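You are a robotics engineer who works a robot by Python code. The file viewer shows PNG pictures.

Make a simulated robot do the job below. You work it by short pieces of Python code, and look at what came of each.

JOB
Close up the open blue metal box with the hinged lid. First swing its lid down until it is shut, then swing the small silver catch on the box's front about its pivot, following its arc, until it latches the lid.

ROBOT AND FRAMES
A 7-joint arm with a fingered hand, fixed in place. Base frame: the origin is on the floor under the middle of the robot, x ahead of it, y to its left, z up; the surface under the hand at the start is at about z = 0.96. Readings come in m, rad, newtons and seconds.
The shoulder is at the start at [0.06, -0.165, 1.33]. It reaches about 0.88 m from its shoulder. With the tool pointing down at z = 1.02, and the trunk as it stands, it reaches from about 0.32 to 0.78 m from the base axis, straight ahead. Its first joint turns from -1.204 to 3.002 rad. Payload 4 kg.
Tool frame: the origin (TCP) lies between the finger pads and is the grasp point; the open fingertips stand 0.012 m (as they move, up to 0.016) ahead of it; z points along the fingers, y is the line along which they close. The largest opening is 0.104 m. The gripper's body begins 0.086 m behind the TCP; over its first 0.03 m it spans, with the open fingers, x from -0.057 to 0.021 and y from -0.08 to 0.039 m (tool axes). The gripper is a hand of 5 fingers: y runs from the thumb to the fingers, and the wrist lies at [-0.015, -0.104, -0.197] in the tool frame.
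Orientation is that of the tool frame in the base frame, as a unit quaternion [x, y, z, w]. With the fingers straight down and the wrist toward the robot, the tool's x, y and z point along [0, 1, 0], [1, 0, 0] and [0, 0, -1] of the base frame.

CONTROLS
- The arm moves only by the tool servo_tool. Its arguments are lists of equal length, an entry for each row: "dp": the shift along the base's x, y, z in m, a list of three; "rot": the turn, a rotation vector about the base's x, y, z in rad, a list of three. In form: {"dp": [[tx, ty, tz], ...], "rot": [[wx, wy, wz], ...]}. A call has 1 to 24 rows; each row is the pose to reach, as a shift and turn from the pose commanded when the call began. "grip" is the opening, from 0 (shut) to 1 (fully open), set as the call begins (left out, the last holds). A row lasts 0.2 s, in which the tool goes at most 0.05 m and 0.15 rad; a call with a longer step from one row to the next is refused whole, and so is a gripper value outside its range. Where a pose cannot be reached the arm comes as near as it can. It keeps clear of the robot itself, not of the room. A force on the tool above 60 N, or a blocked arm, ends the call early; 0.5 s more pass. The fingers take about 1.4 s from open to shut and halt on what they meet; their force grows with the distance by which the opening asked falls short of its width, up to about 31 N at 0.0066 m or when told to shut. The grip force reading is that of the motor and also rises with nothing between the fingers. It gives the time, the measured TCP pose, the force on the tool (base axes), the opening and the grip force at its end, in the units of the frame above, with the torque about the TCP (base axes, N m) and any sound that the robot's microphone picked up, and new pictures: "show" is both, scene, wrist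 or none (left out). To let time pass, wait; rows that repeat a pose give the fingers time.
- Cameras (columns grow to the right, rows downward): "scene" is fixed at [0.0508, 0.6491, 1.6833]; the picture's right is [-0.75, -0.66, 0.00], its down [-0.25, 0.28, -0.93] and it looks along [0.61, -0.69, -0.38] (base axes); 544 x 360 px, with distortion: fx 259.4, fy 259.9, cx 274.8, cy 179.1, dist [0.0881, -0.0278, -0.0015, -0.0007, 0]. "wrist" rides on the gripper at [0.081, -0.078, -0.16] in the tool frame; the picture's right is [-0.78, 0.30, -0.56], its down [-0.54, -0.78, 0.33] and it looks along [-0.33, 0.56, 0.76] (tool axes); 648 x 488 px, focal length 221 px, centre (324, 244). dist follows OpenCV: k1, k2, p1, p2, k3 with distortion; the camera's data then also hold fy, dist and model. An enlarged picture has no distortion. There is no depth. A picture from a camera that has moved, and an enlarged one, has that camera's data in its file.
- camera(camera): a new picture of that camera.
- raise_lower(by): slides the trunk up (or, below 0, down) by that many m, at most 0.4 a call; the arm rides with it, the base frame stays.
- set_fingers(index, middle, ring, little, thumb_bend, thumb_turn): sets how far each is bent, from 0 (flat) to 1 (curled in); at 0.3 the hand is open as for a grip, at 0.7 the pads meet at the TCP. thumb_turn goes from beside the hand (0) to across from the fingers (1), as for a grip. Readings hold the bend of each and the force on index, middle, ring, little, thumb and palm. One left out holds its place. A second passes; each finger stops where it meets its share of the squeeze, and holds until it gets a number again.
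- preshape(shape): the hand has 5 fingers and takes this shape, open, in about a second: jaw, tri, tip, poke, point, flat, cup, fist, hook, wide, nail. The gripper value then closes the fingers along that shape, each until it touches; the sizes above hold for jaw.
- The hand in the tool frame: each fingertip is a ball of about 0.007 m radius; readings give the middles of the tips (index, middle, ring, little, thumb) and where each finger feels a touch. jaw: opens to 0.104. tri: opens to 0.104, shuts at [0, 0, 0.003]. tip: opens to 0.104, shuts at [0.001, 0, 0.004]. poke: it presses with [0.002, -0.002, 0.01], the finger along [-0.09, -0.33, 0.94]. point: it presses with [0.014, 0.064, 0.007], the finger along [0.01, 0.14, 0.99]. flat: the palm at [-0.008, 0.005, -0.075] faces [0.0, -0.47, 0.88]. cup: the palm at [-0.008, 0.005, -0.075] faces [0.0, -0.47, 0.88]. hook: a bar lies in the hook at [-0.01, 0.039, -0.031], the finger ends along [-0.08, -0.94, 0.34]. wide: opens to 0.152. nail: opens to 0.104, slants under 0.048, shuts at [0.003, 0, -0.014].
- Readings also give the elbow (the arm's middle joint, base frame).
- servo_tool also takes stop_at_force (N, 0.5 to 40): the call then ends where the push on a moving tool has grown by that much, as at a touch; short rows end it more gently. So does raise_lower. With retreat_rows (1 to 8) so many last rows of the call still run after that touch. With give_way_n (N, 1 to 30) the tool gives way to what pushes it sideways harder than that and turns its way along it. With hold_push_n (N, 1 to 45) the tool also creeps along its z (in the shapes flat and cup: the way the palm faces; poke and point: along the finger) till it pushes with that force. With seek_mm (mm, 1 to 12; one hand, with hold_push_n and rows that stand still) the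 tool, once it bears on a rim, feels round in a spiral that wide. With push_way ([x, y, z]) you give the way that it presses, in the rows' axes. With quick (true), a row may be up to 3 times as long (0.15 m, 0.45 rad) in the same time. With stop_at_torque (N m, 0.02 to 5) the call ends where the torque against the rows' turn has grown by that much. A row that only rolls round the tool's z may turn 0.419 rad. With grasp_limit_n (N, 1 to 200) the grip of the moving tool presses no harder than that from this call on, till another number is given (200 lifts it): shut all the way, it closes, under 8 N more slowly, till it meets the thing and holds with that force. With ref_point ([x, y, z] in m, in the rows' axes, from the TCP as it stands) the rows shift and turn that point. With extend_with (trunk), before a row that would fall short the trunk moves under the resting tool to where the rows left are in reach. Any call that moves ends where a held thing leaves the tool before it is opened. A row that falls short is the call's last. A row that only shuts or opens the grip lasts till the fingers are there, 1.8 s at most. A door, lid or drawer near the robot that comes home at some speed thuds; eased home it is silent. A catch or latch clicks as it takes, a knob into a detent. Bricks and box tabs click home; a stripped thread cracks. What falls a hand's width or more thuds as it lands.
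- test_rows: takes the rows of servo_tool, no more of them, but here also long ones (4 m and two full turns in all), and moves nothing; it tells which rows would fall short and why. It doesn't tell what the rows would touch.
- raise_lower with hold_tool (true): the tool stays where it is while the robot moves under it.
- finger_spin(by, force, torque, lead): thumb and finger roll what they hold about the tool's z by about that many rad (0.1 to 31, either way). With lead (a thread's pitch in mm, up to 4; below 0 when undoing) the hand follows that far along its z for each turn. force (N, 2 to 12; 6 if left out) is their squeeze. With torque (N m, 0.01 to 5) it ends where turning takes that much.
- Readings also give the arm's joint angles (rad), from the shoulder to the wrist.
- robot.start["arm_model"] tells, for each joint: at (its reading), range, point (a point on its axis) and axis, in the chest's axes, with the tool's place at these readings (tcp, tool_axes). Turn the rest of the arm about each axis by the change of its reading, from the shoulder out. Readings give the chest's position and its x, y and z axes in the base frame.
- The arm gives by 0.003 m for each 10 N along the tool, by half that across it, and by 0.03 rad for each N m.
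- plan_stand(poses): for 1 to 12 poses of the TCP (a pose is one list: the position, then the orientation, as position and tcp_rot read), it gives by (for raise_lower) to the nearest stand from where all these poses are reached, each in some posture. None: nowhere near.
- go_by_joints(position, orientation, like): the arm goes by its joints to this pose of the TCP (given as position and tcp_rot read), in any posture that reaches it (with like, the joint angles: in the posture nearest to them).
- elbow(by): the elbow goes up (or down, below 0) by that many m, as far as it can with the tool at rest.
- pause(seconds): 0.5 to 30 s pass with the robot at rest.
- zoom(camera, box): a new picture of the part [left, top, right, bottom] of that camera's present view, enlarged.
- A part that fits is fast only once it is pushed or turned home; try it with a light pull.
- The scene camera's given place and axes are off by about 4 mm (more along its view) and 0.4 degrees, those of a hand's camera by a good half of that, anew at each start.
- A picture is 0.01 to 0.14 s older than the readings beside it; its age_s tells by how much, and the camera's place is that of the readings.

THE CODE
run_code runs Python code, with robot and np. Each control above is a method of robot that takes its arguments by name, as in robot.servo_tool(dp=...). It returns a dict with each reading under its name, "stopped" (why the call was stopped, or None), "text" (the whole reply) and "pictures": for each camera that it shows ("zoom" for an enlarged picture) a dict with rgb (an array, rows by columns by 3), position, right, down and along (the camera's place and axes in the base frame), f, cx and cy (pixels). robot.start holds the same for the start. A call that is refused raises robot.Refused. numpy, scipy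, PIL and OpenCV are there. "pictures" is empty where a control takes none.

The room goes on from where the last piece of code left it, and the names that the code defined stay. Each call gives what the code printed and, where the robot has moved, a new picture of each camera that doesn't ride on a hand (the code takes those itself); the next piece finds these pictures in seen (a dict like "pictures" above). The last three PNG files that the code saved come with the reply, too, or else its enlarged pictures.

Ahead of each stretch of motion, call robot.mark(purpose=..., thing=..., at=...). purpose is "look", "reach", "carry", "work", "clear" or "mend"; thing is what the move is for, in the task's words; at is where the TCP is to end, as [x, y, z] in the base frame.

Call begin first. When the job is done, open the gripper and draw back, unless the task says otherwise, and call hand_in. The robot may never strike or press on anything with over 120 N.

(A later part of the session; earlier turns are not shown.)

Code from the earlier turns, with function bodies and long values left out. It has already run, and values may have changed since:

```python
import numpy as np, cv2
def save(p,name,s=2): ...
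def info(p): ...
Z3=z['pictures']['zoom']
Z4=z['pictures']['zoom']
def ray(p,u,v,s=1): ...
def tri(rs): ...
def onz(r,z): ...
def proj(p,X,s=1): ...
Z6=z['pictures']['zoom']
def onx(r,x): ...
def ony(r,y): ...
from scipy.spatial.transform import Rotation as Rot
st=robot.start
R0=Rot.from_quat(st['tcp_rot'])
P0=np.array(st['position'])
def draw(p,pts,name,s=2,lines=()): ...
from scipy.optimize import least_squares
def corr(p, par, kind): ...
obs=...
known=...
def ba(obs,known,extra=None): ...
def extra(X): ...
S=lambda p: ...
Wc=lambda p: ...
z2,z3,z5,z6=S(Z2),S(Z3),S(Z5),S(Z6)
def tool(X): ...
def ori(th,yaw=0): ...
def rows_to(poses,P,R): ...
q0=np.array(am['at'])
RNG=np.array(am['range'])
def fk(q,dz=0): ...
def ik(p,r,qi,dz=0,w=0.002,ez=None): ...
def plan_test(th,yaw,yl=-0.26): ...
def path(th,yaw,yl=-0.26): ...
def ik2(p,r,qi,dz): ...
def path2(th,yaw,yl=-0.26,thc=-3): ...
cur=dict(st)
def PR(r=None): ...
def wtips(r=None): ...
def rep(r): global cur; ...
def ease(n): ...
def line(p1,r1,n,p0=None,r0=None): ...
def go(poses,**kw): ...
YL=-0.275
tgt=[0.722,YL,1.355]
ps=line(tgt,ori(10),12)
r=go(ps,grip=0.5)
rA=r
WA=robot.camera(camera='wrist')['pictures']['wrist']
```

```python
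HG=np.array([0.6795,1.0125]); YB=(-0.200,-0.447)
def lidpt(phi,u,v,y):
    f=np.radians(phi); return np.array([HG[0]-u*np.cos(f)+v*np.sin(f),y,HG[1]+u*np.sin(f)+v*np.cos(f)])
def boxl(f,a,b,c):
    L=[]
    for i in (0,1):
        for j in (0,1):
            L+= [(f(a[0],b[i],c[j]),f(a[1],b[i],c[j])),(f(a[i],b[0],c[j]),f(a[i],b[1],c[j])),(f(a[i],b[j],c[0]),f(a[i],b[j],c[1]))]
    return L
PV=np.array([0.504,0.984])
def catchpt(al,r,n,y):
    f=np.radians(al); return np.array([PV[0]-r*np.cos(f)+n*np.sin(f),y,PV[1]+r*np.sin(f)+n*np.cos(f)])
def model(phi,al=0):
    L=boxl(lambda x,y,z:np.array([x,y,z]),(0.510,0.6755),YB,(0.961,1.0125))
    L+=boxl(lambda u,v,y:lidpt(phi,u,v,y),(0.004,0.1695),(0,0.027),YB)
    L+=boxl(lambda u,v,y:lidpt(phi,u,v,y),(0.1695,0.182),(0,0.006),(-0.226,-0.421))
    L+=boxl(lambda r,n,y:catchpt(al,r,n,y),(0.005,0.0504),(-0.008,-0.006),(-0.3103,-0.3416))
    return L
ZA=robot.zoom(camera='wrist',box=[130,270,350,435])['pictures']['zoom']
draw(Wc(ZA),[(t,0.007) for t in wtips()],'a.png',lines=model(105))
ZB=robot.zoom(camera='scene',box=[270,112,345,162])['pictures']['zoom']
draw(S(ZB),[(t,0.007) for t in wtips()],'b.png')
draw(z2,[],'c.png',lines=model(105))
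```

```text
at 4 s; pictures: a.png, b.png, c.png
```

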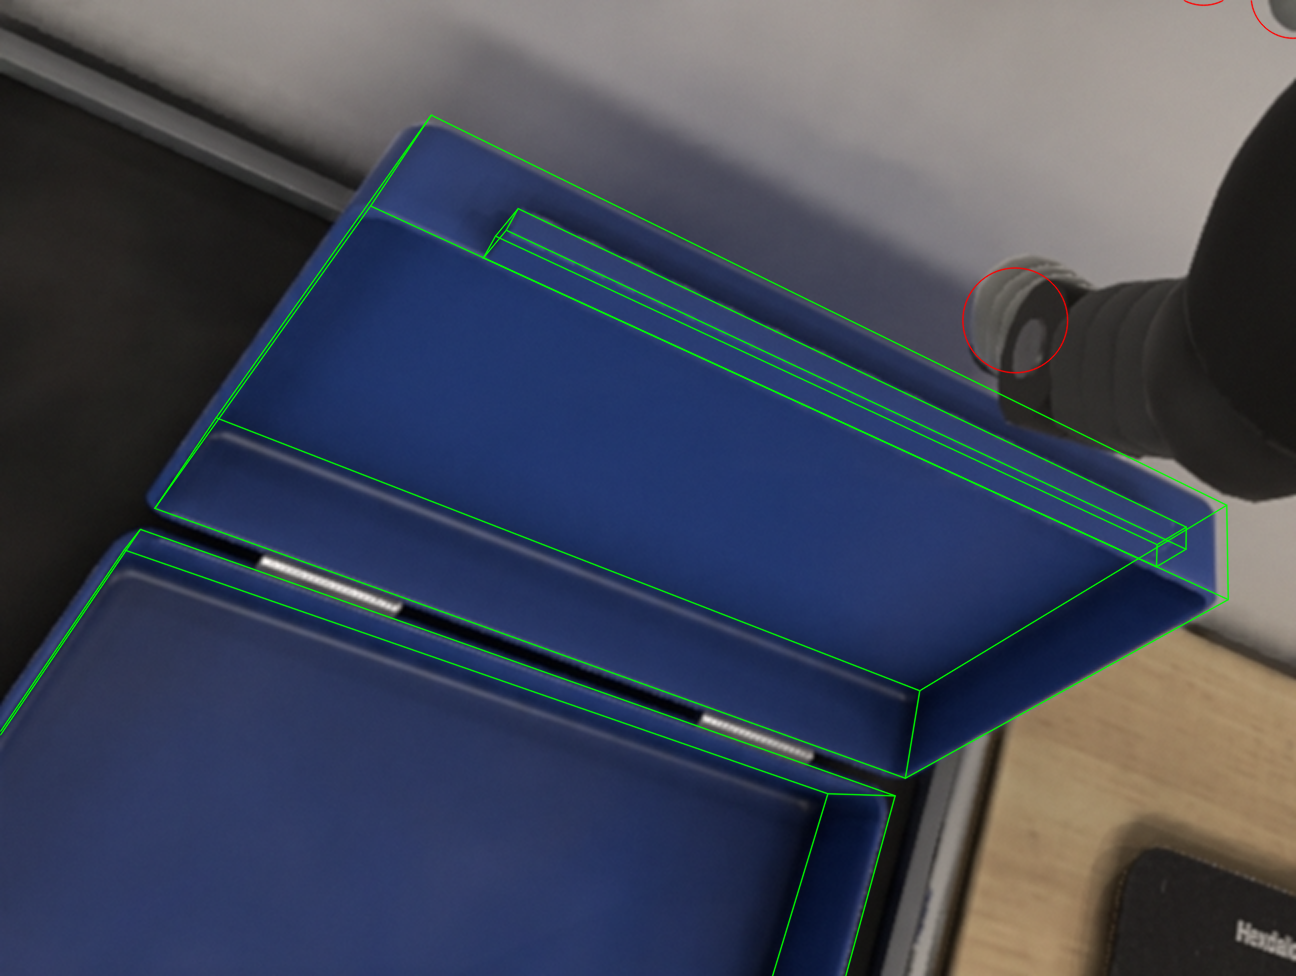

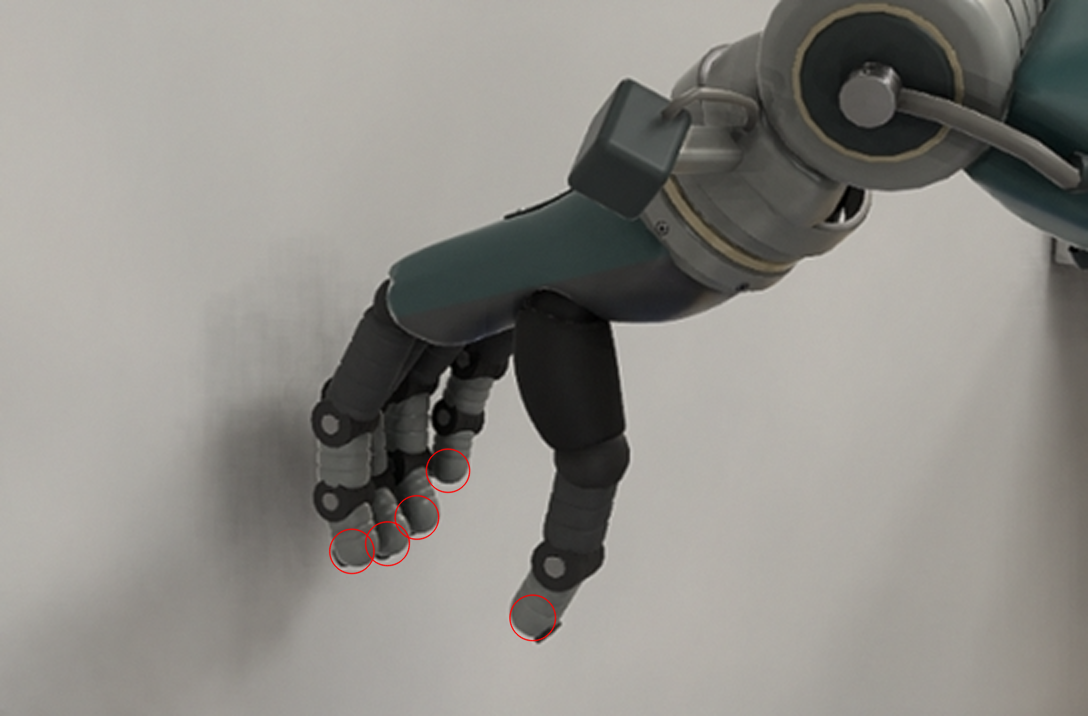

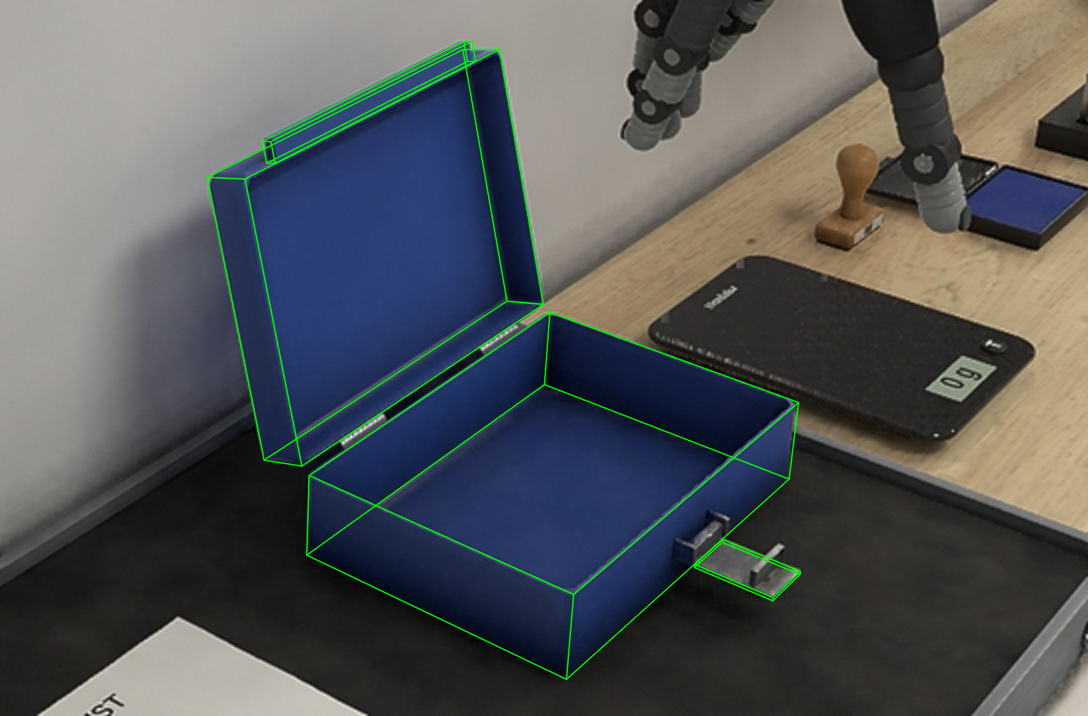

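```python
r=robot.raise_lower(by=-0.15); rep(r)
rB=r
ZB1=robot.zoom(camera='wrist',box=[130,230,400,432])['pictures']['zoom']
ZB2=robot.zoom(camera='scene',box=[275,150,350,200])['pictures']['zoom']
draw(Wc(ZB1),[(t,0.007) for t in wtips()],'a.png',lines=model(105))
draw(S(ZB2),[(t,0.007) for t in wtips()],'b.png',lines=model(105))
```

```text
t 5.7 stopped None P [ 0.7212 -0.2733  1.2052] th 10.1 F [-1.1, 0.3, -0.5] T [0.0, -0.02, -0.01] ff [0.0, 0.0, 0.1, 0.0, 0.0, 0.1] bend [0.5, 0.5, 0.5, 0.5, 0.5, 1.0]
q [1.897, 0.78, -1.489, 1.182, -1.805, 1.189, -2.714] elbow [0.2985, -0.3915, 1.2642]
[[ 0.7552 -0.2664  1.2071]
 [ 0.7548 -0.2844  1.2058]
 [ 0.7545 -0.2994  1.2114]
 [ 0.7546 -0.3155  1.2236]
 [ 0.6901 -0.2733  1.1964]]
at 6 s; pictures: scene, a.png, b.png
```

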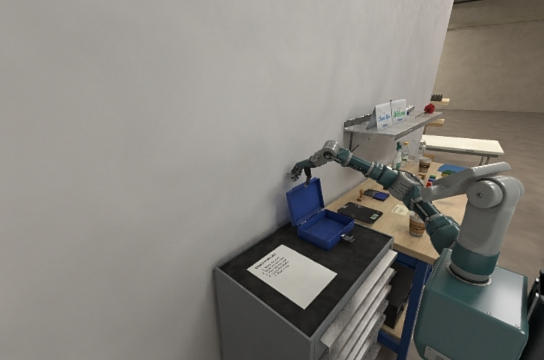

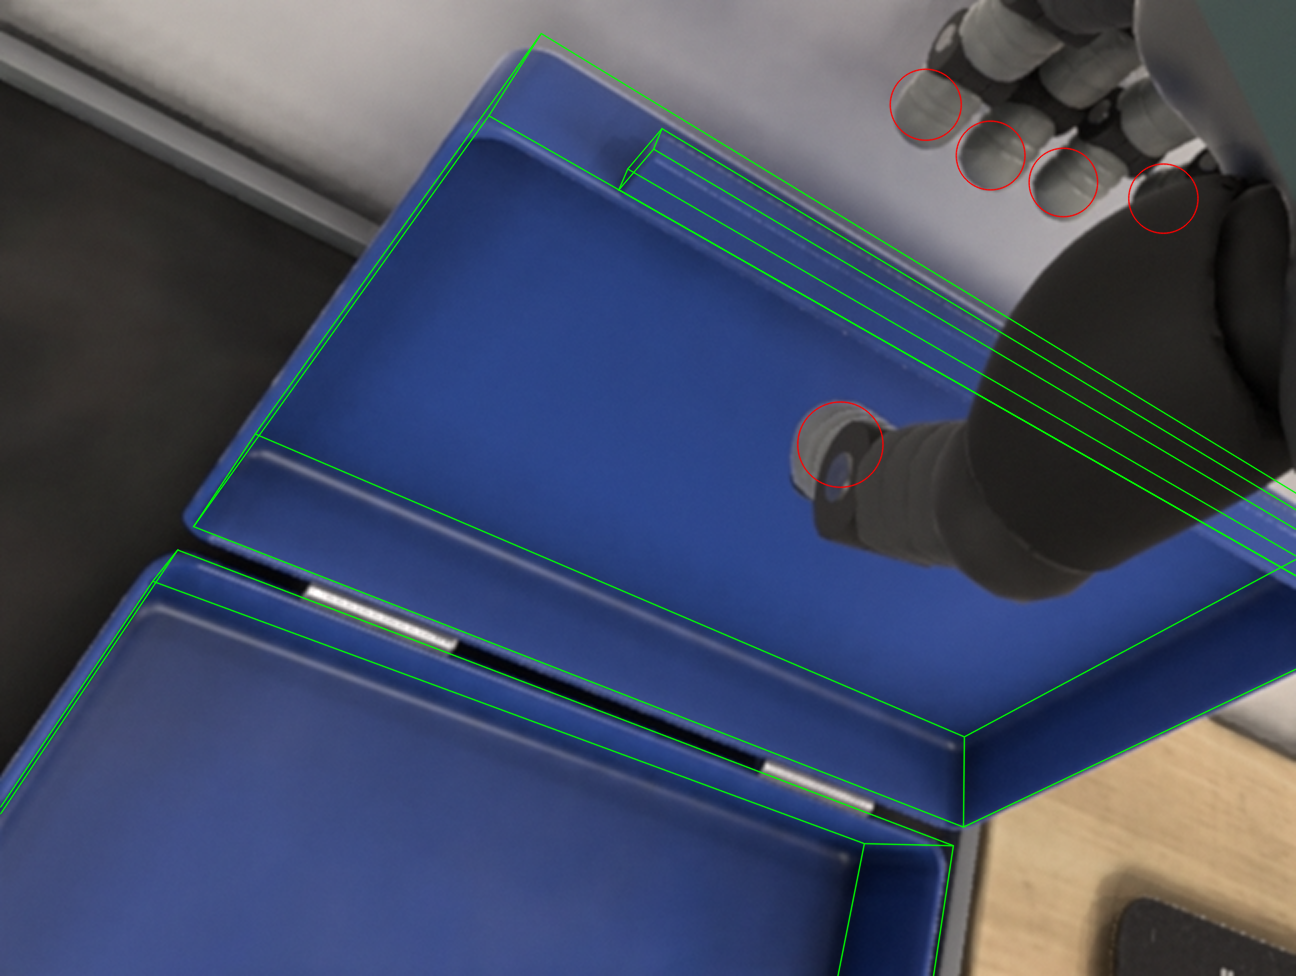

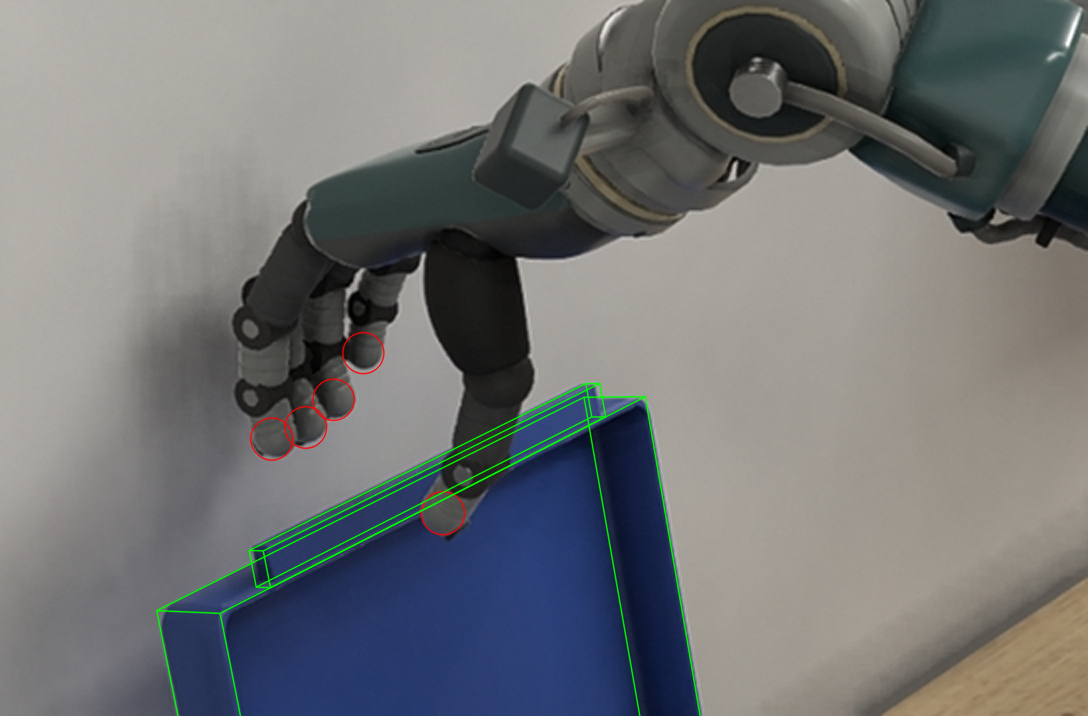

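```python
HG=np.array([0.678,1.013]); YB=(-0.198,-0.445)
def tcp_for(pt,toolpt,R): return np.array(pt)-R.apply(toolpt)
mid50=np.array(cur['fingertips'][1]); print(cur['fingertips'])
R10=ori(10)
def fpose(phi,u,v,th,tp):
    R=ori(th); p=tcp_for(lidpt(phi,u,v,0),tp,R); p[1]=-0.273; return p,R
pA=tcp_for([0.758,0,1.178],mid50,R10); pA[1]=-0.273
pB,_=fpose(105,0.148,0.0425,10,mid50)
P,R=PR()
ps=[(P*0.65+pA*0.35,R10),(pA,R10),(pA*0.45+pB*0.55+[0.001,0,0],R10),(pA*0.1+pB*0.9,R10),(pB,R10)]
mid36=mid50+[0,-0.0073,0]
arc=[]
for s_ in ease(13):
    phi=105-45*s_; arc.append(fpose(phi,0.148,0.0352,10+3*s_,mid36))
print(pB,arc[0][0],arc[-1][0]); print(robot.test_rows(**rows_to(ps+arc,*PR()))['text'])
r=go(ps)
if r['stopped'] is None and max(r['finger forces'])<1.5:
    robot.mark(purpose='work',thing='lid of the blue metal box',at=[float(v) for v in arc[-1][0]])
    r=go(arc,grip=0.36)
ZC1=robot.zoom(camera='wrist',box=[130,200,440,432])['pictures']['zoom']
ZC2=robot.zoom(camera='scene',box=[280,165,390,255])['pictures']['zoom']
draw(Wc(ZC1),[(t,0.007) for t in wtips()],'a.png',lines=model(60))
draw(S(ZC2),[(t,0.007) for t in wtips()],'b.png',lines=model(60))
save(ZC2,'c.png')
```

```text
[[0.0068, 0.0338, 0.0041], [-0.0112, 0.0331, 0.0053], [-0.0262, 0.0338, -0.0002], [-0.0424, 0.0359, -0.0122], [0.0001, -0.0322, 0.0032]]
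[ 0.7238 -0.273   1.1444] [ 0.719  -0.273   1.1501] [ 0.6082 -0.273   1.1581]
every row is in reach
fingertips at the last pose, as now bent (base frame): [[0.641, -0.268, 1.161], [0.641, -0.285, 1.161], [0.641, -0.301, 1.165], [0.64, -0.316, 1.177], [0.577, -0.274, 1.147]]
t 7.0 stopped None P [ 0.7236 -0.2734  1.1437] th 10.1 F [0.3, 0.2, 1.1] T [0.01, 0.0, 0.0] ff [0.0, 0.0, 0.0, 0.1, 0.0, 0.1] bend [0.5, 0.5, 0.5, 0.5, 0.5, 1.0]
q [1.801, 0.834, -1.517, 1.281, -1.869, 1.094, -2.63] elbow [0.2991, -0.4022, 1.2396]
[[ 0.7576 -0.2668  1.1456]
 [ 0.757  -0.2848  1.1443]
 [ 0.7567 -0.2998  1.1498]
 [ 0.7565 -0.316   1.162 ]
 [ 0.6925 -0.2731  1.1349]]
{"joints allow a turn about the tool's z of": [1.745, -0.175]}
t 10.0 stopped None P [ 0.6073 -0.274   1.1569] th 12.8 F [-0.8, -0.3, -0.7] T [0.0, -0.03, 0.01] ff [0.0, 0.1, 0.0, 0.1, 0.7, 0.0] bend [0.55, 0.55, 0.55, 0.56, 0.56, 1.0]
q [1.847, 1.133, -1.475, 1.799, -1.936, 1.204, -2.426] elbow [0.2149, -0.4655, 1.2271]
[[ 0.6333 -0.2673  1.1576]
 [ 0.634  -0.2847  1.1591]
 [ 0.634  -0.3005  1.1636]
 [ 0.6314 -0.3166  1.1759]
 [ 0.5813 -0.2737  1.1477]]
{'touch': [None, None, None, None, [0.0005, -0.0228, -0.0046]], "joints allow a turn about the tool's z of": [2.967, -0.349]}
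at 10 s; pictures: scene, a.png, b.png, c.png
```

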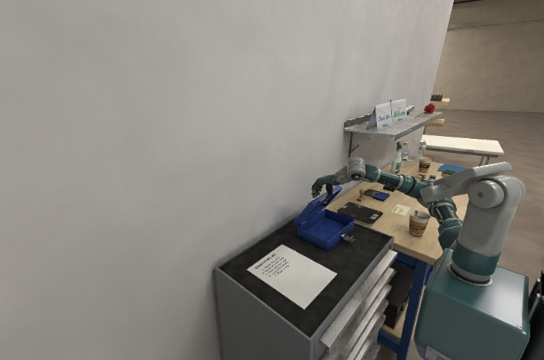

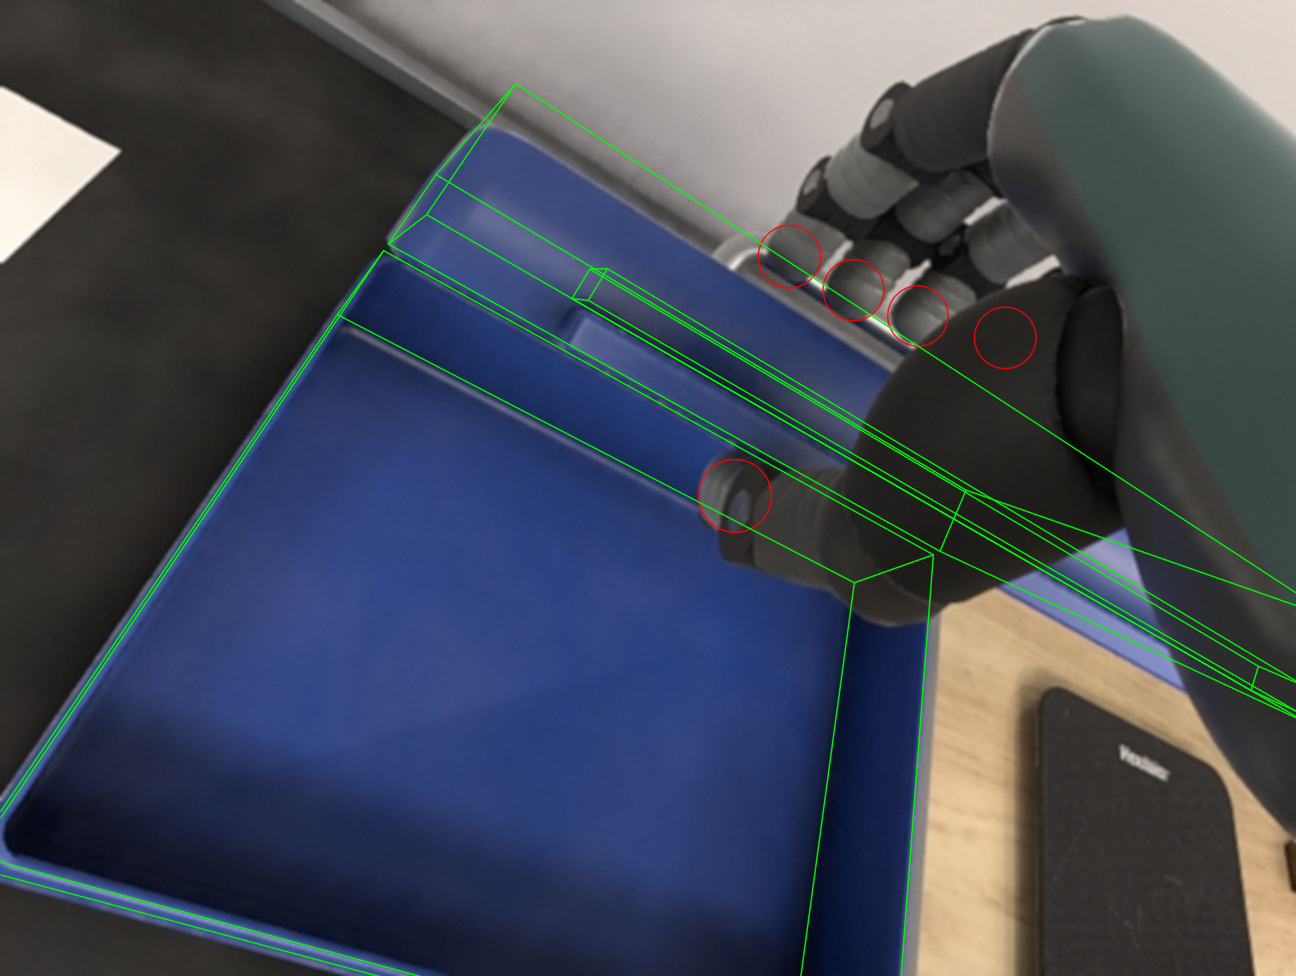

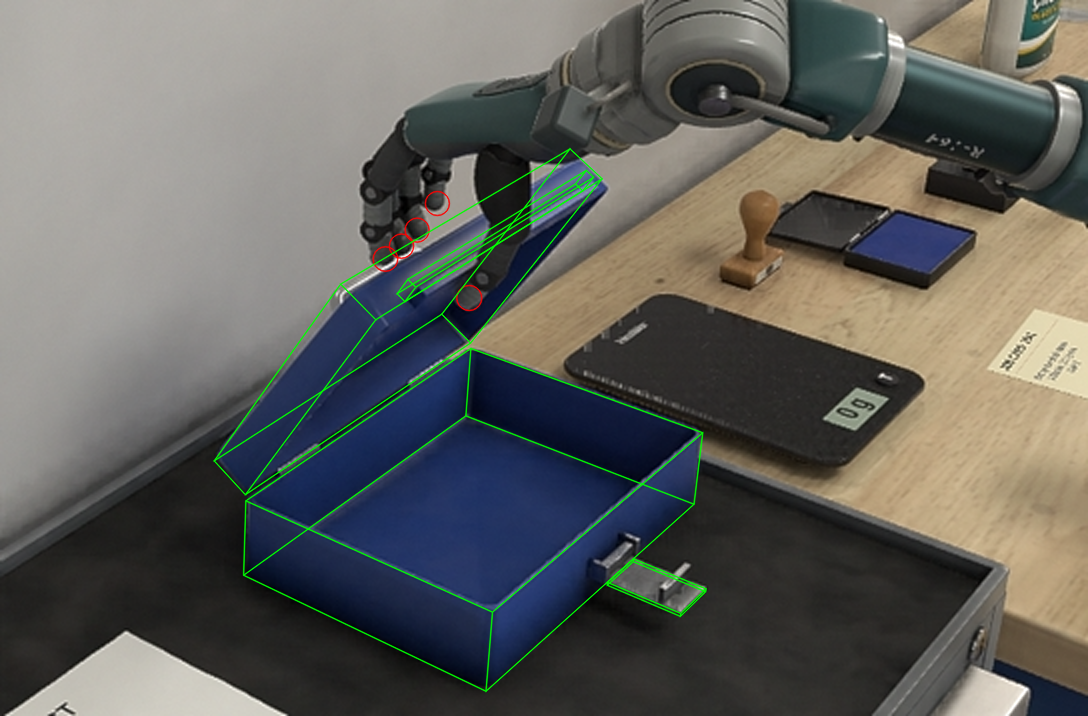

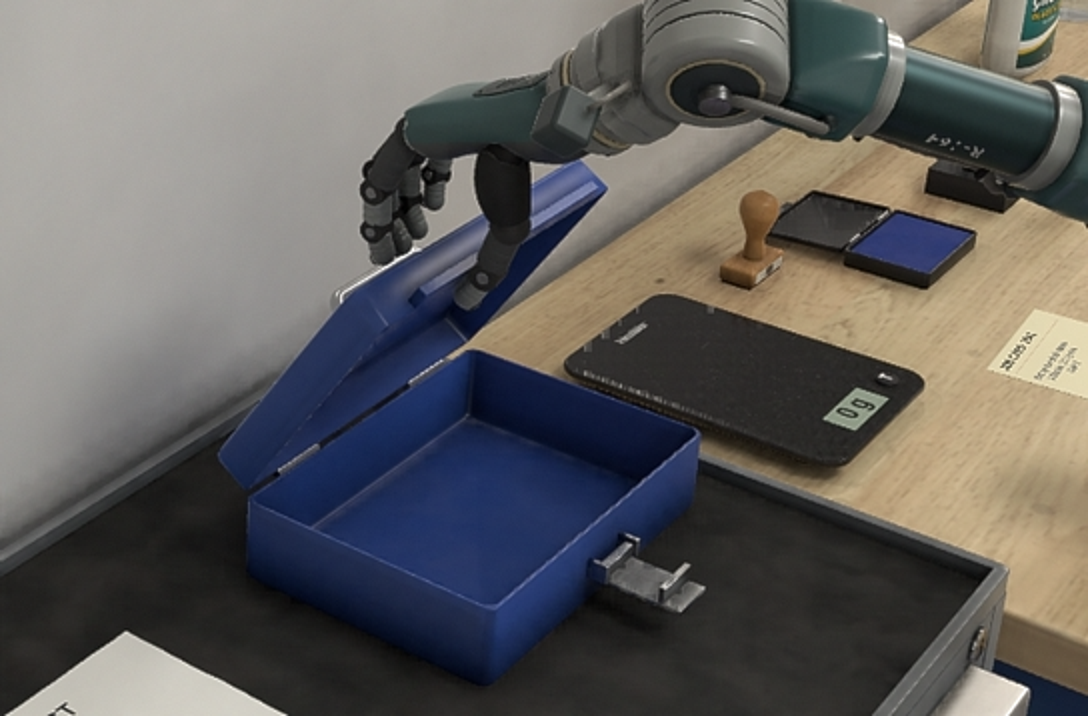

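```python
rC=dict(cur)
ZC3=robot.zoom(camera='scene',box=[303,186,345,214])['pictures']['zoom']; save(ZC3,'a.png')
ZC4=robot.zoom(camera='wrist',box=[260,230,380,320])['pictures']['zoom']; save(ZC4,'b.png')
ZC5=robot.zoom(camera='wrist',box=[60,300,380,488])['pictures']['zoom']; draw(Wc(ZC5),[],'c.png',lines=model(56.5))
```

```text
at 10 s; pictures: a.png, b.png, c.png
```

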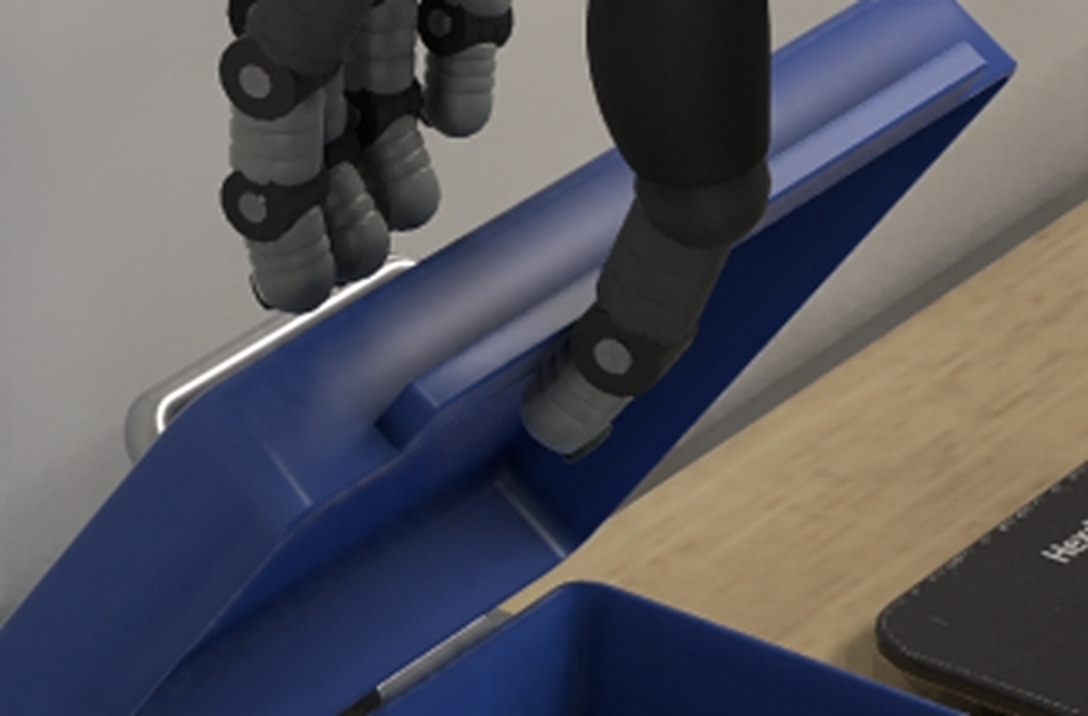

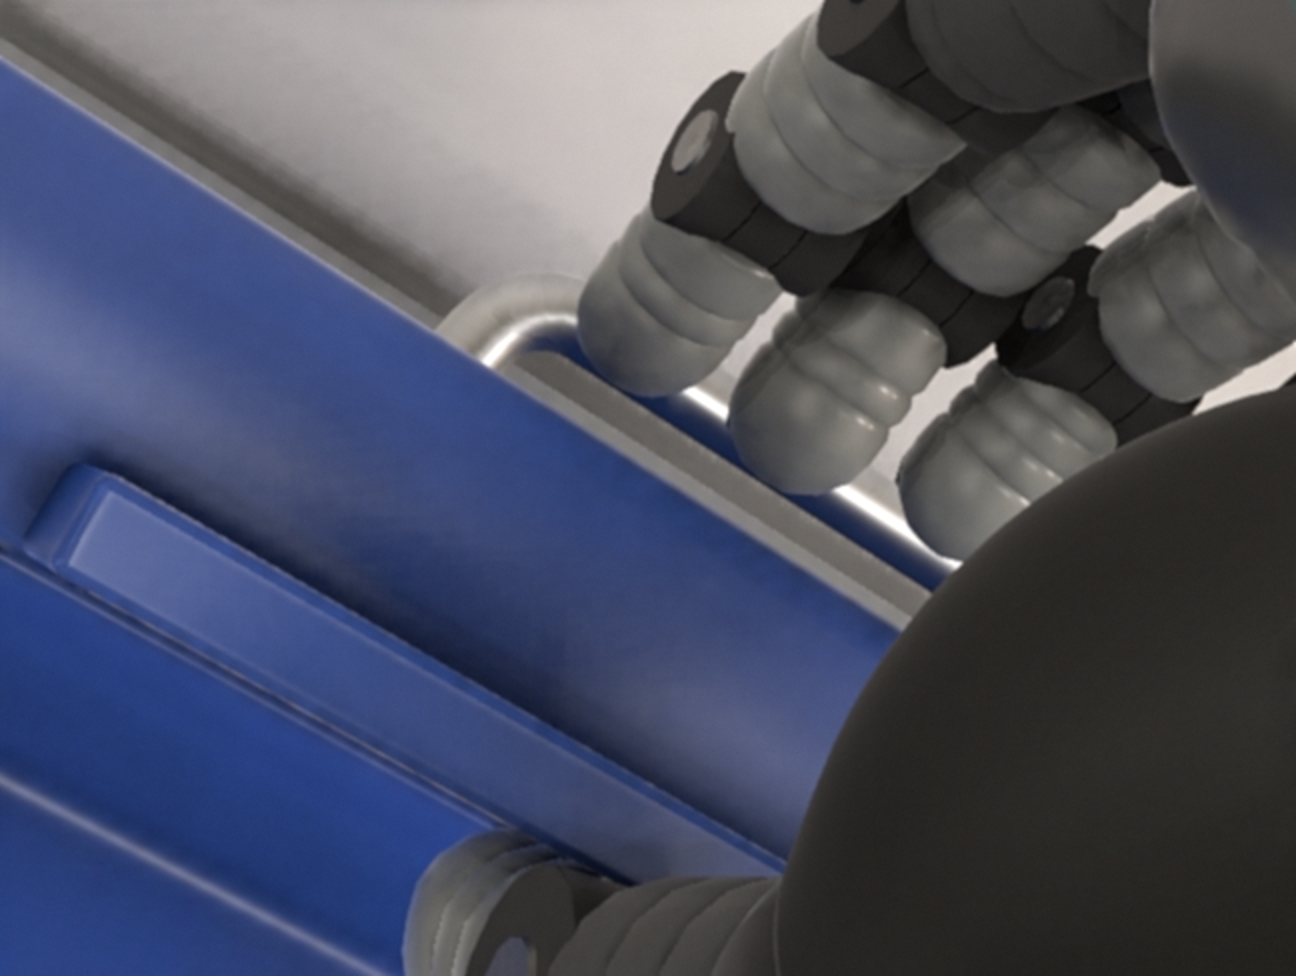

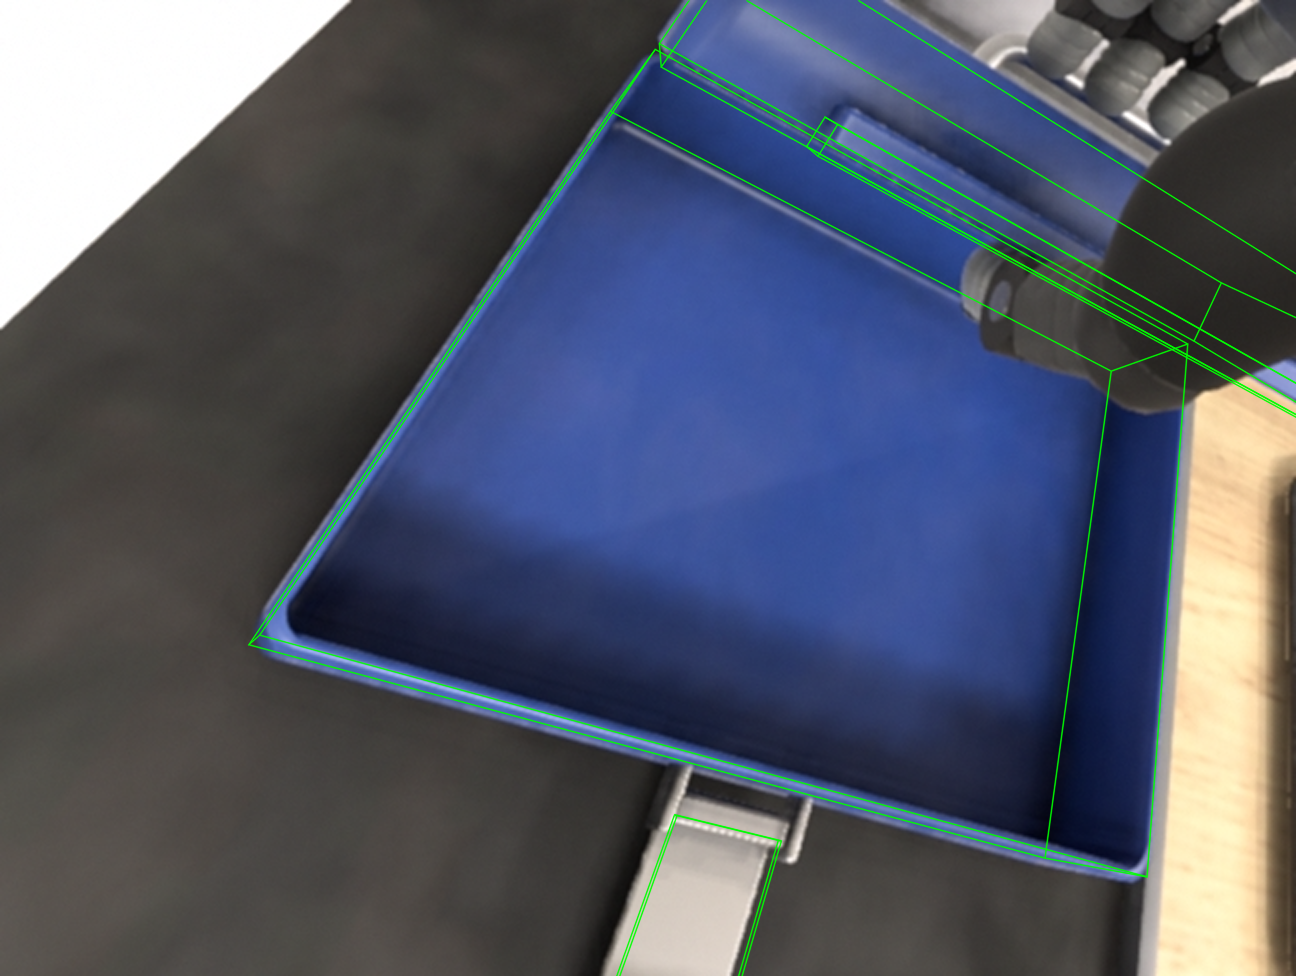

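```python
c3,c4,c5=S(ZC3),Wc(ZC4),Wc(ZC5)
def tolid(X,phi):
    f=np.radians(phi); d=np.array([X[0]-HG[0],X[2]-HG[1]]); return np.array([d@[-np.cos(f),np.sin(f)],d@[np.sin(f),np.cos(f)],X[1]])
x,e=tri([ray(c3,150,418,2),ray(c4,520,312,2)]); print('handle L',x,e,tolid(x,56.7))
print('handle R',onx(ray(c3,398,265,2),x[0]))
for n,a,b in [('lip tip top L',(414,381),(107,480)),('lip tip bot L',(438,406),(66,570)),('lip base top L',(377,424),(75,465))]:
    x,e=tri([ray(c3,*a,2),ray(c4,*b,2)]); print(n,x,np.round(e,4),tolid(x,56.7))
P,R=PR()
for n,a,yy in [('thumb IP',(612,355),0.010),('thumb tip',(563,420),0),('thumb MCP',(700,205),0),('idx DIP',(252,206),0.015),('idx PIP',(254,82),0.017)]:
    print(n,R.inv().apply(ony(ray(c3,*a,2),P[1]+yy)-P))
print(cur['fingertips'])
# front wall & bracket
for a in [(400,678),(600,733),(900,815)]: print('front rim',onz(ray(c5,*a,2),1.013))
for n,a,b in [('br L topfront',(386,338),(668,826)),('br R topfront',(506,238),(793,858)),('br L top back',(318,312),(686,767)),('br R top back',(435,211),(808,800))]:
    x,e=tri([ray(z3,*a,2),ray(c5,*b,2)]); print(n,x,np.round(e,4))
```

```text
handle L [ 0.6684 -0.2756  1.1159] [np.float64(0.0011054634982991074), np.float64(0.0011054634982993175)] [ 0.0913  0.0485 -0.2756]
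handle R [ 0.6684 -0.3569  1.1184]
lip tip top L [ 0.584  -0.2264  1.1711] [0. 0.] [ 0.1838  0.0083 -0.2264]
lip tip bot L [ 0.5794 -0.2272  1.1676] [0.0001 0.0001] [ 0.1833  0.0025 -0.2272]
lip base top L [ 0.5909 -0.2267  1.1606] [0.0001 0.0001] [ 0.1712  0.0083 -0.2267]
thumb IP [ 0.01   -0.0358 -0.0185]
thumb tip [ 0.0001 -0.0266  0.0052]
thumb MCP [-0.0002 -0.0384 -0.0472]
idx DIP [ 0.0149  0.0348 -0.0107]
idx PIP [ 0.0167  0.04   -0.0349]
[[0.0067, 0.0255, 0.0051], [-0.0107, 0.0265, 0.0038], [-0.0266, 0.0275, -0.0005], [-0.0427, 0.0276, -0.0129], [0.0004, -0.0274, 0.0032]]
front rim [ 0.5092 -0.2269  1.013 ]
front rim [ 0.5091 -0.2727  1.013 ]
front rim [ 0.5089 -0.3567  1.013 ]
br L topfront [ 0.4967 -0.3037  0.9928] [0. 0.]
br R topfront [ 0.496  -0.3397  0.9929] [0.0004 0.0004]
br L top back [ 0.5079 -0.3028  0.9929] [0. 0.]
br R top back [ 0.5076 -0.339   0.9932] [0.0002 0.0002]
at 10 s; pictures: none, as the robot has not moved
```

```python
tipsA=wtips(rA); tipsC=wtips(rC)
obs2=[(n,list(o)) for n,o in obs]
obs2[0][1].extend([(WA,'w',(207,664)),(ZC1,'w',(121,151))])
obs2+=[('cbrLf',[(Z3,'s',(386,338)),(ZC5,'w',(668,826))]),('cbrRf',[(Z3,'s',(506,238)),(ZC5,'w',(793,858))]),
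('cbrLb',[(Z3,'s',(318,312)),(ZC5,'w',(686,767))]),('cbrRb',[(Z3,'s',(435,211)),(ZC5,'w',(808,800))]),
('clip1',[(ZC3,'s',(414,381)),(ZC4,'w',(107,480))]),('clip2',[(ZC3,'s',(438,406)),(ZC4,'w',(66,570))]),('clip3',[(ZC3,'s',(377,424)),(ZC4,'w',(75,465))]),
('h1',[(Z6,'s',(298,449)),(ZA,'w',(262,561)),(ZB1,'w',(308,591))]),('h2',[(Z6,'s',(410,376)),(ZA,'w',(401,608)),(ZB1,'w',(456,646))]),
('h3',[(Z6,'s',(663,203)),(ZA,'w',(703,718)),(ZB1,'w',(765,767)),(Z4,'w',(752,562))]),('h4',[(Z6,'s',(760,141)),(ZA,'w',(812,756)),(ZB1,'w',(873,807))])]
known2=known+[(tipsA[0],[(ZB,'s',(352,547))]),(tipsA[1],[(ZB,'s',(387,540))]),(tipsA[2],[(ZB,'s',(418,515))]),(tipsA[3],[(ZB,'s',(449,467))]),
 (tipsC[0],[(ZC3,'s',(296,273)),(ZC4,'w',(652,320))]),(tipsC[1],[(ZC3,'s',(353,243)),(ZC4,'w',(807,417))]),(tipsC[2],[(ZC3,'s',(404,194))])]
s=ba(obs2,known2,extra); CS=s.x[:6]; CW=s.x[6:12]
th_t=np.array(cur['fingertips'][4])
def tpose(pt,th,yaw=0):
    R=ori(th,yaw); return tcp_for(pt,th_t,R),R
for th,yaw in ((28,0),(32,0),(30,8),(33,12)):
    ps=[tpose([0.53,-0.274,1.10],(13+th)/2,yaw/2),tpose([0.497,-0.274,1.03],th,yaw),tpose([0.492,-0.274,1.003],th,yaw),tpose([0.44,-0.29,0.99],th,yaw),tpose([0.435,-0.3215,0.973],th,yaw),tpose([0.455,-0.3215,0.973],th,yaw),tpose([0.465,-0.3215,1.0],th,yaw),tpose([0.488,-0.3215,1.028],th,yaw)]
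    print(th,yaw,robot.test_rows(**rows_to(ps,*PR()))['text'].split('\n')[0])
    q=np.array(cur['joint angles'])
    for p,r_ in ps:
        q,e,pts=ik2(np.array(p),r_,q,-0.15); print('  ',np.round(q,2),round(e,4),np.round(pts[3],2),np.round(pts[5],2))
```

```text
cost 25.59853139788548 n 153
[ 0.0029 -0.0049  0.0012 -0.0015  0.0026  0.0034] [-0.0047 -0.0029 -0.0038  0.0005 -0.0006  0.0006]
p1 [ 0.6917 -0.1099  0.9588] [0.0007 0.0007 0.0007]
p2 [0.6908 0.1065 0.9589] [0.0008 0.0007 0.0008]
p3 [0.4114 0.1064 0.959 ] [0.0007 0.0007 0.0008]
p4 [ 0.4118 -0.1102  0.959 ] [0.0007 0.0008 0.0008]
c1 [0.783  0.1804 0.9664] [0.0012 0.0007 0.0012]
c2 [ 0.34   -0.4889  0.9664] [0.0007 0.0016 0.0012]
FL [ 0.5092 -0.2028  1.0108] [0.0018 0.002  0.0034]
lidFL [ 0.7213 -0.1998  1.1744] [0.0034 0.0021 0.0026]
lip [ 0.7319 -0.2274  1.1864] [0.0037 0.0024 0.0027]
scale0 [ 0.5081 -0.7117  0.9126] [0.0039 0.0118 0.009 ]
cbrLf [ 0.4955 -0.3048  0.9917] [0.0007 0.0008 0.0013]
cbrRf [ 0.4951 -0.3409  0.9916] [0.0007 0.0009 0.0014]
cbrLb [ 0.5067 -0.3039  0.9917] [0.0007 0.0008 0.0013]
cbrRb [ 0.5067 -0.3404  0.9919] [0.0007 0.0009 0.0014]
clip1 [ 0.584  -0.2263  1.1705] [0.0008 0.0006 0.001 ]
clip2 [ 0.5793 -0.2271  1.1668] [0.0008 0.0006 0.001 ]
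clip3 [ 0.591  -0.2266  1.1599] [0.0008 0.0006 0.001 ]
h1 [ 0.6758 -0.2324  1.0135] [0.0008 0.0008 0.0024]
h2 [ 0.6764 -0.2733  1.0127] [0.0008 0.0009 0.0025]
h3 [ 0.6759 -0.3733  1.0144] [0.0008 0.0011 0.0018]
h4 [ 0.6764 -0.4145  1.0133] [0.0009 0.0018 0.0027]
28 0 every row is in reach
   [ 1.73  1.36 -1.47  2.11 -2.15  1.06 -2.24] 0.0 [ 0.15 -0.49  1.2 ] [ 0.39 -0.29  1.26]
   [ 1.28  1.52 -1.31  2.32 -2.6   0.87 -1.96] 0.0 [ 0.1  -0.5   1.17] [ 0.33 -0.29  1.17]
   [ 0.95  1.53 -1.07  2.32 -2.72  0.85 -1.89] 0.0 [ 0.09 -0.5   1.17] [ 0.33 -0.29  1.14]
   [ 1.49  1.72 -1.7   2.44 -2.81  0.76 -1.84] 0.0 [ 0.03 -0.5   1.18] [ 0.28 -0.31  1.13]
   [ 1.77  1.81 -2.    2.38 -2.78  0.65 -1.96] 0.0 [-0.   -0.5   1.16] [ 0.27 -0.34  1.11]
   [ 1.69  1.74 -1.93  2.33 -2.8   0.65 -1.9 ] 0.0 [ 0.02 -0.5   1.17] [ 0.29 -0.34  1.11]
   [ 1.58  1.71 -1.72  2.32 -2.66  0.67 -1.98] 0.0 [ 0.03 -0.5   1.18] [ 0.3  -0.34  1.14]
   [ 1.43  1.65 -1.48  2.26 -2.52  0.71 -2.06] 0.0 [ 0.05 -0.5   1.18] [ 0.33 -0.34  1.17]
32 0 every row is in reach
   [ 1.7   1.38 -1.46  2.14 -2.19  1.03 -2.22] 0.0 [ 0.14 -0.49  1.19] [ 0.38 -0.29  1.26]
   [ 1.22  1.55 -1.3   2.34 -2.74  0.84 -1.85] 0.0 [ 0.09 -0.5   1.18] [ 0.33 -0.29  1.16]
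   [ 0.3   1.53 -0.46  2.35 -2.86  0.82 -1.8 ] 0.0 [ 0.08 -0.5   1.16] [ 0.32 -0.29  1.13]
   [ 2.16  1.81 -2.35  2.46 -2.86  0.77 -1.95] 0.0001 [ 0.01 -0.5   1.13] [ 0.27 -0.31  1.12]
   [ 2.05  1.89 -2.28  2.4  -2.86  0.63 -2.01] 0.0 [-0.02 -0.49  1.12] [ 0.26 -0.34  1.1 ]
   [ 2.15  1.83 -2.36  2.35 -2.86  0.64 -1.98] 0.0001 [ 0.01 -0.5   1.13] [ 0.28 -0.34  1.1 ]
   [ 1.81  1.75 -1.98  2.34 -2.8   0.65 -1.92] 0.0 [ 0.02 -0.5   1.16] [ 0.29 -0.34  1.13]
   [ 1.61  1.68 -1.69  2.29 -2.67  0.67 -1.96] 0.0 [ 0.04 -0.5   1.18] [ 0.32 -0.34  1.16]
30 8 every row is in reach
   [ 1.72  1.39 -1.47  2.11 -2.11  0.98 -2.32] 0.0 [ 0.14 -0.49  1.19] [ 0.39 -0.3   1.26]
   [ 1.34  1.58 -1.39  2.28 -2.55  0.65 -2.07] 0.0 [ 0.08 -0.5   1.18] [ 0.33 -0.31  1.17]
   [ 1.21  1.59 -1.36  2.29 -2.7   0.62 -1.95] 0.0 [ 0.08 -0.5   1.18] [ 0.33 -0.31  1.14]
   [ 1.72  1.78 -1.92  2.4  -2.72  0.56 -2.04] 0.0 [ 0.01 -0.5   1.16] [ 0.28 -0.33  1.13]
   [ 1.83  1.86 -2.05  2.33 -2.63  0.45 -2.2 ] 0.0 [-0.02 -0.49  1.15] [ 0.27 -0.36  1.11]
   [ 1.81  1.79 -2.04  2.28 -2.68  0.45 -2.13] 0.0 [ 0.01 -0.5   1.16] [ 0.29 -0.36  1.11]
   [ 1.64  1.76 -1.79  2.27 -2.55  0.47 -2.18] 0.0 [ 0.02 -0.5   1.17] [ 0.3  -0.36  1.14]
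   [ 1.42  1.69 -1.49  2.22 -2.41  0.51 -2.24] 0.0 [ 0.04 -0.5   1.18] [ 0.32 -0.36  1.16]
33 12 every row is in reach
   [ 1.7   1.41 -1.46  2.11 -2.1   0.93 -2.36] 0.0 [ 0.13 -0.5   1.19] [ 0.38 -0.3   1.25]
   [ 1.43  1.61 -1.51  2.27 -2.59  0.52 -2.08] 0.0 [ 0.07 -0.5   1.18] [ 0.33 -0.33  1.16]
   [ 1.45  1.62 -1.64  2.27 -2.78  0.49 -1.94] 0.0 [ 0.06 -0.5   1.18] [ 0.33 -0.33  1.13]
   [ 1.88  1.83 -2.08  2.38 -2.68  0.44 -2.16] 0.0 [-0.01 -0.5   1.15] [ 0.27 -0.34  1.12]
   [ 1.87  1.9  -2.11  2.3  -2.57  0.32 -2.33] 0.0 [-0.03 -0.49  1.14] [ 0.27 -0.37  1.1 ]
   [ 1.91  1.83 -2.14  2.26 -2.62  0.33 -2.25] 0.0 [-0.   -0.5   1.15] [ 0.29 -0.37  1.1 ]
   [ 1.71  1.79 -1.88  2.25 -2.52  0.35 -2.27] 0.0 [ 0.01 -0.5   1.17] [ 0.3  -0.37  1.13]
   [ 1.46  1.72 -1.55  2.2  -2.39  0.37 -2.31] 0.0 [ 0.03 -0.5   1.18] [ 0.32 -0.37  1.15]
at 10 s; pictures: scene
```

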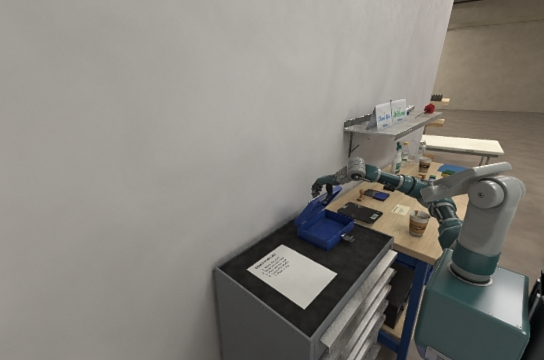

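```python
HG=np.array([0.6765,1.013]); YB=(-0.199,-0.446)
robot.mark(purpose='work',thing='lid of the blue metal box',at=[0.512,-0.274,1.018])
r=robot.set_fingers(index=0,middle=0,ring=0,little=0); rep(r); print(cur['fingertips'])
ZD=robot.zoom(camera='scene',box=[285,165,375,225])['pictures']['zoom']; draw(S(ZD),[(t,0.007) for t in wtips()],'a.png')
```

```text
t 11.2 stopped None P [ 0.6076 -0.2738  1.157 ] th 12.7 F [-0.2, 0.3, -0.7] T [0.01, -0.05, 0.01] ff [0.0, 0.1, 0.0, 0.1, 0.9, 0.0] bend [0.16, 0.16, 0.14, 0.16, 0.56, 1.0]
q [1.847, 1.133, -1.475, 1.799, -1.934, 1.206, -2.426] elbow [0.2149, -0.4655, 1.2271]
[[ 0.6822 -0.2638  1.1817]
 [ 0.6873 -0.2844  1.1806]
 [ 0.6856 -0.304   1.1867]
 [ 0.6675 -0.3229  1.1988]
 [ 0.5816 -0.2735  1.1479]]
{'mean force': [-0.44, -0.2, -0.57], 'touch': [None, None, None, None, [0.0003, -0.0224, -0.0036]]}
[[0.0097, 0.0782, -0.0078], [-0.0109, 0.0829, -0.0055], [-0.0305, 0.0825, -0.0117], [-0.0495, 0.0674, -0.0274], [0.0004, -0.0274, 0.0032]]
at 11 s; pictures: scene, a.png
```

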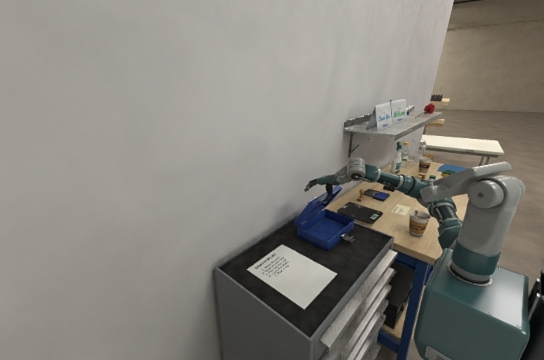

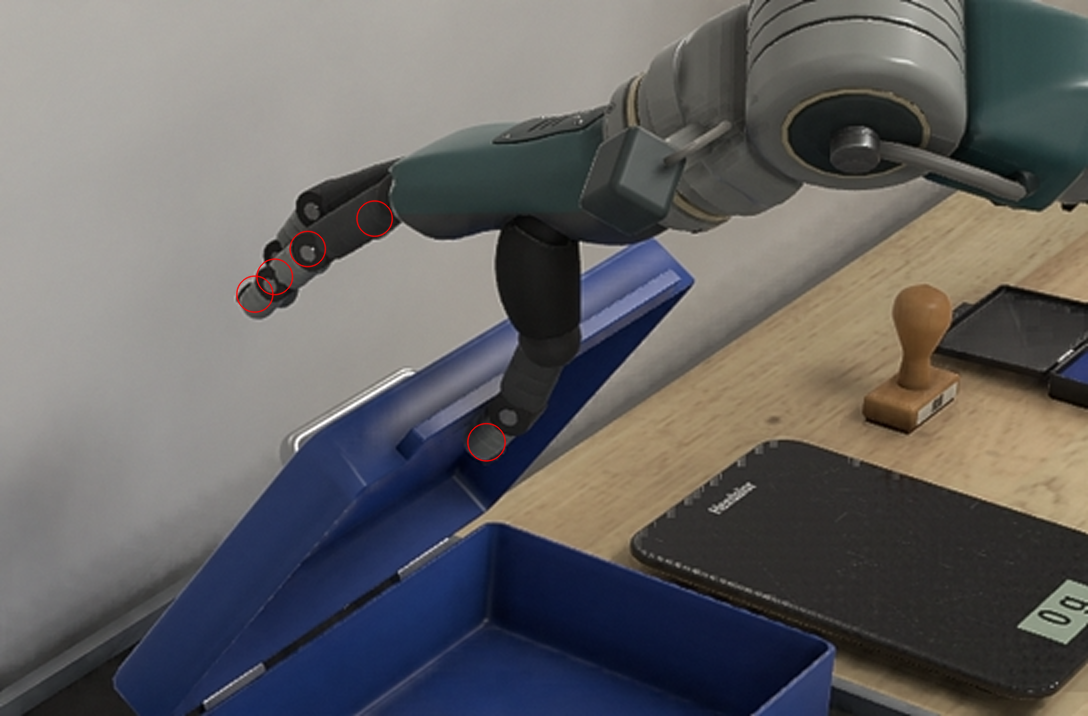

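```python
c=robot.zoom(camera='scene',box=[285,165,375,225]); print({k:v for k,v in c.items() if k!='pictures'})
print(robot.test_rows(dp=[[0,0,0]],rot=[[0,0,0]])['text'])
draw(S(c['pictures']['zoom']),[(t,0.007) for t in wtips()],'a.png')
```

```text
{'stopped': None, 'text': '6.00 times; it has an f, cx and cy of its own', '6.00 times; it has an f, cx and cy of its own': ''}
every row is in reach
fingertips at the last pose, as now bent (base frame): [[0.684, -0.263, 1.184], [0.688, -0.283, 1.181], [0.686, -0.304, 1.188], [0.668, -0.323, 1.2], [0.583, -0.273, 1.149]]
at 11 s; pictures: scene, a.png
```

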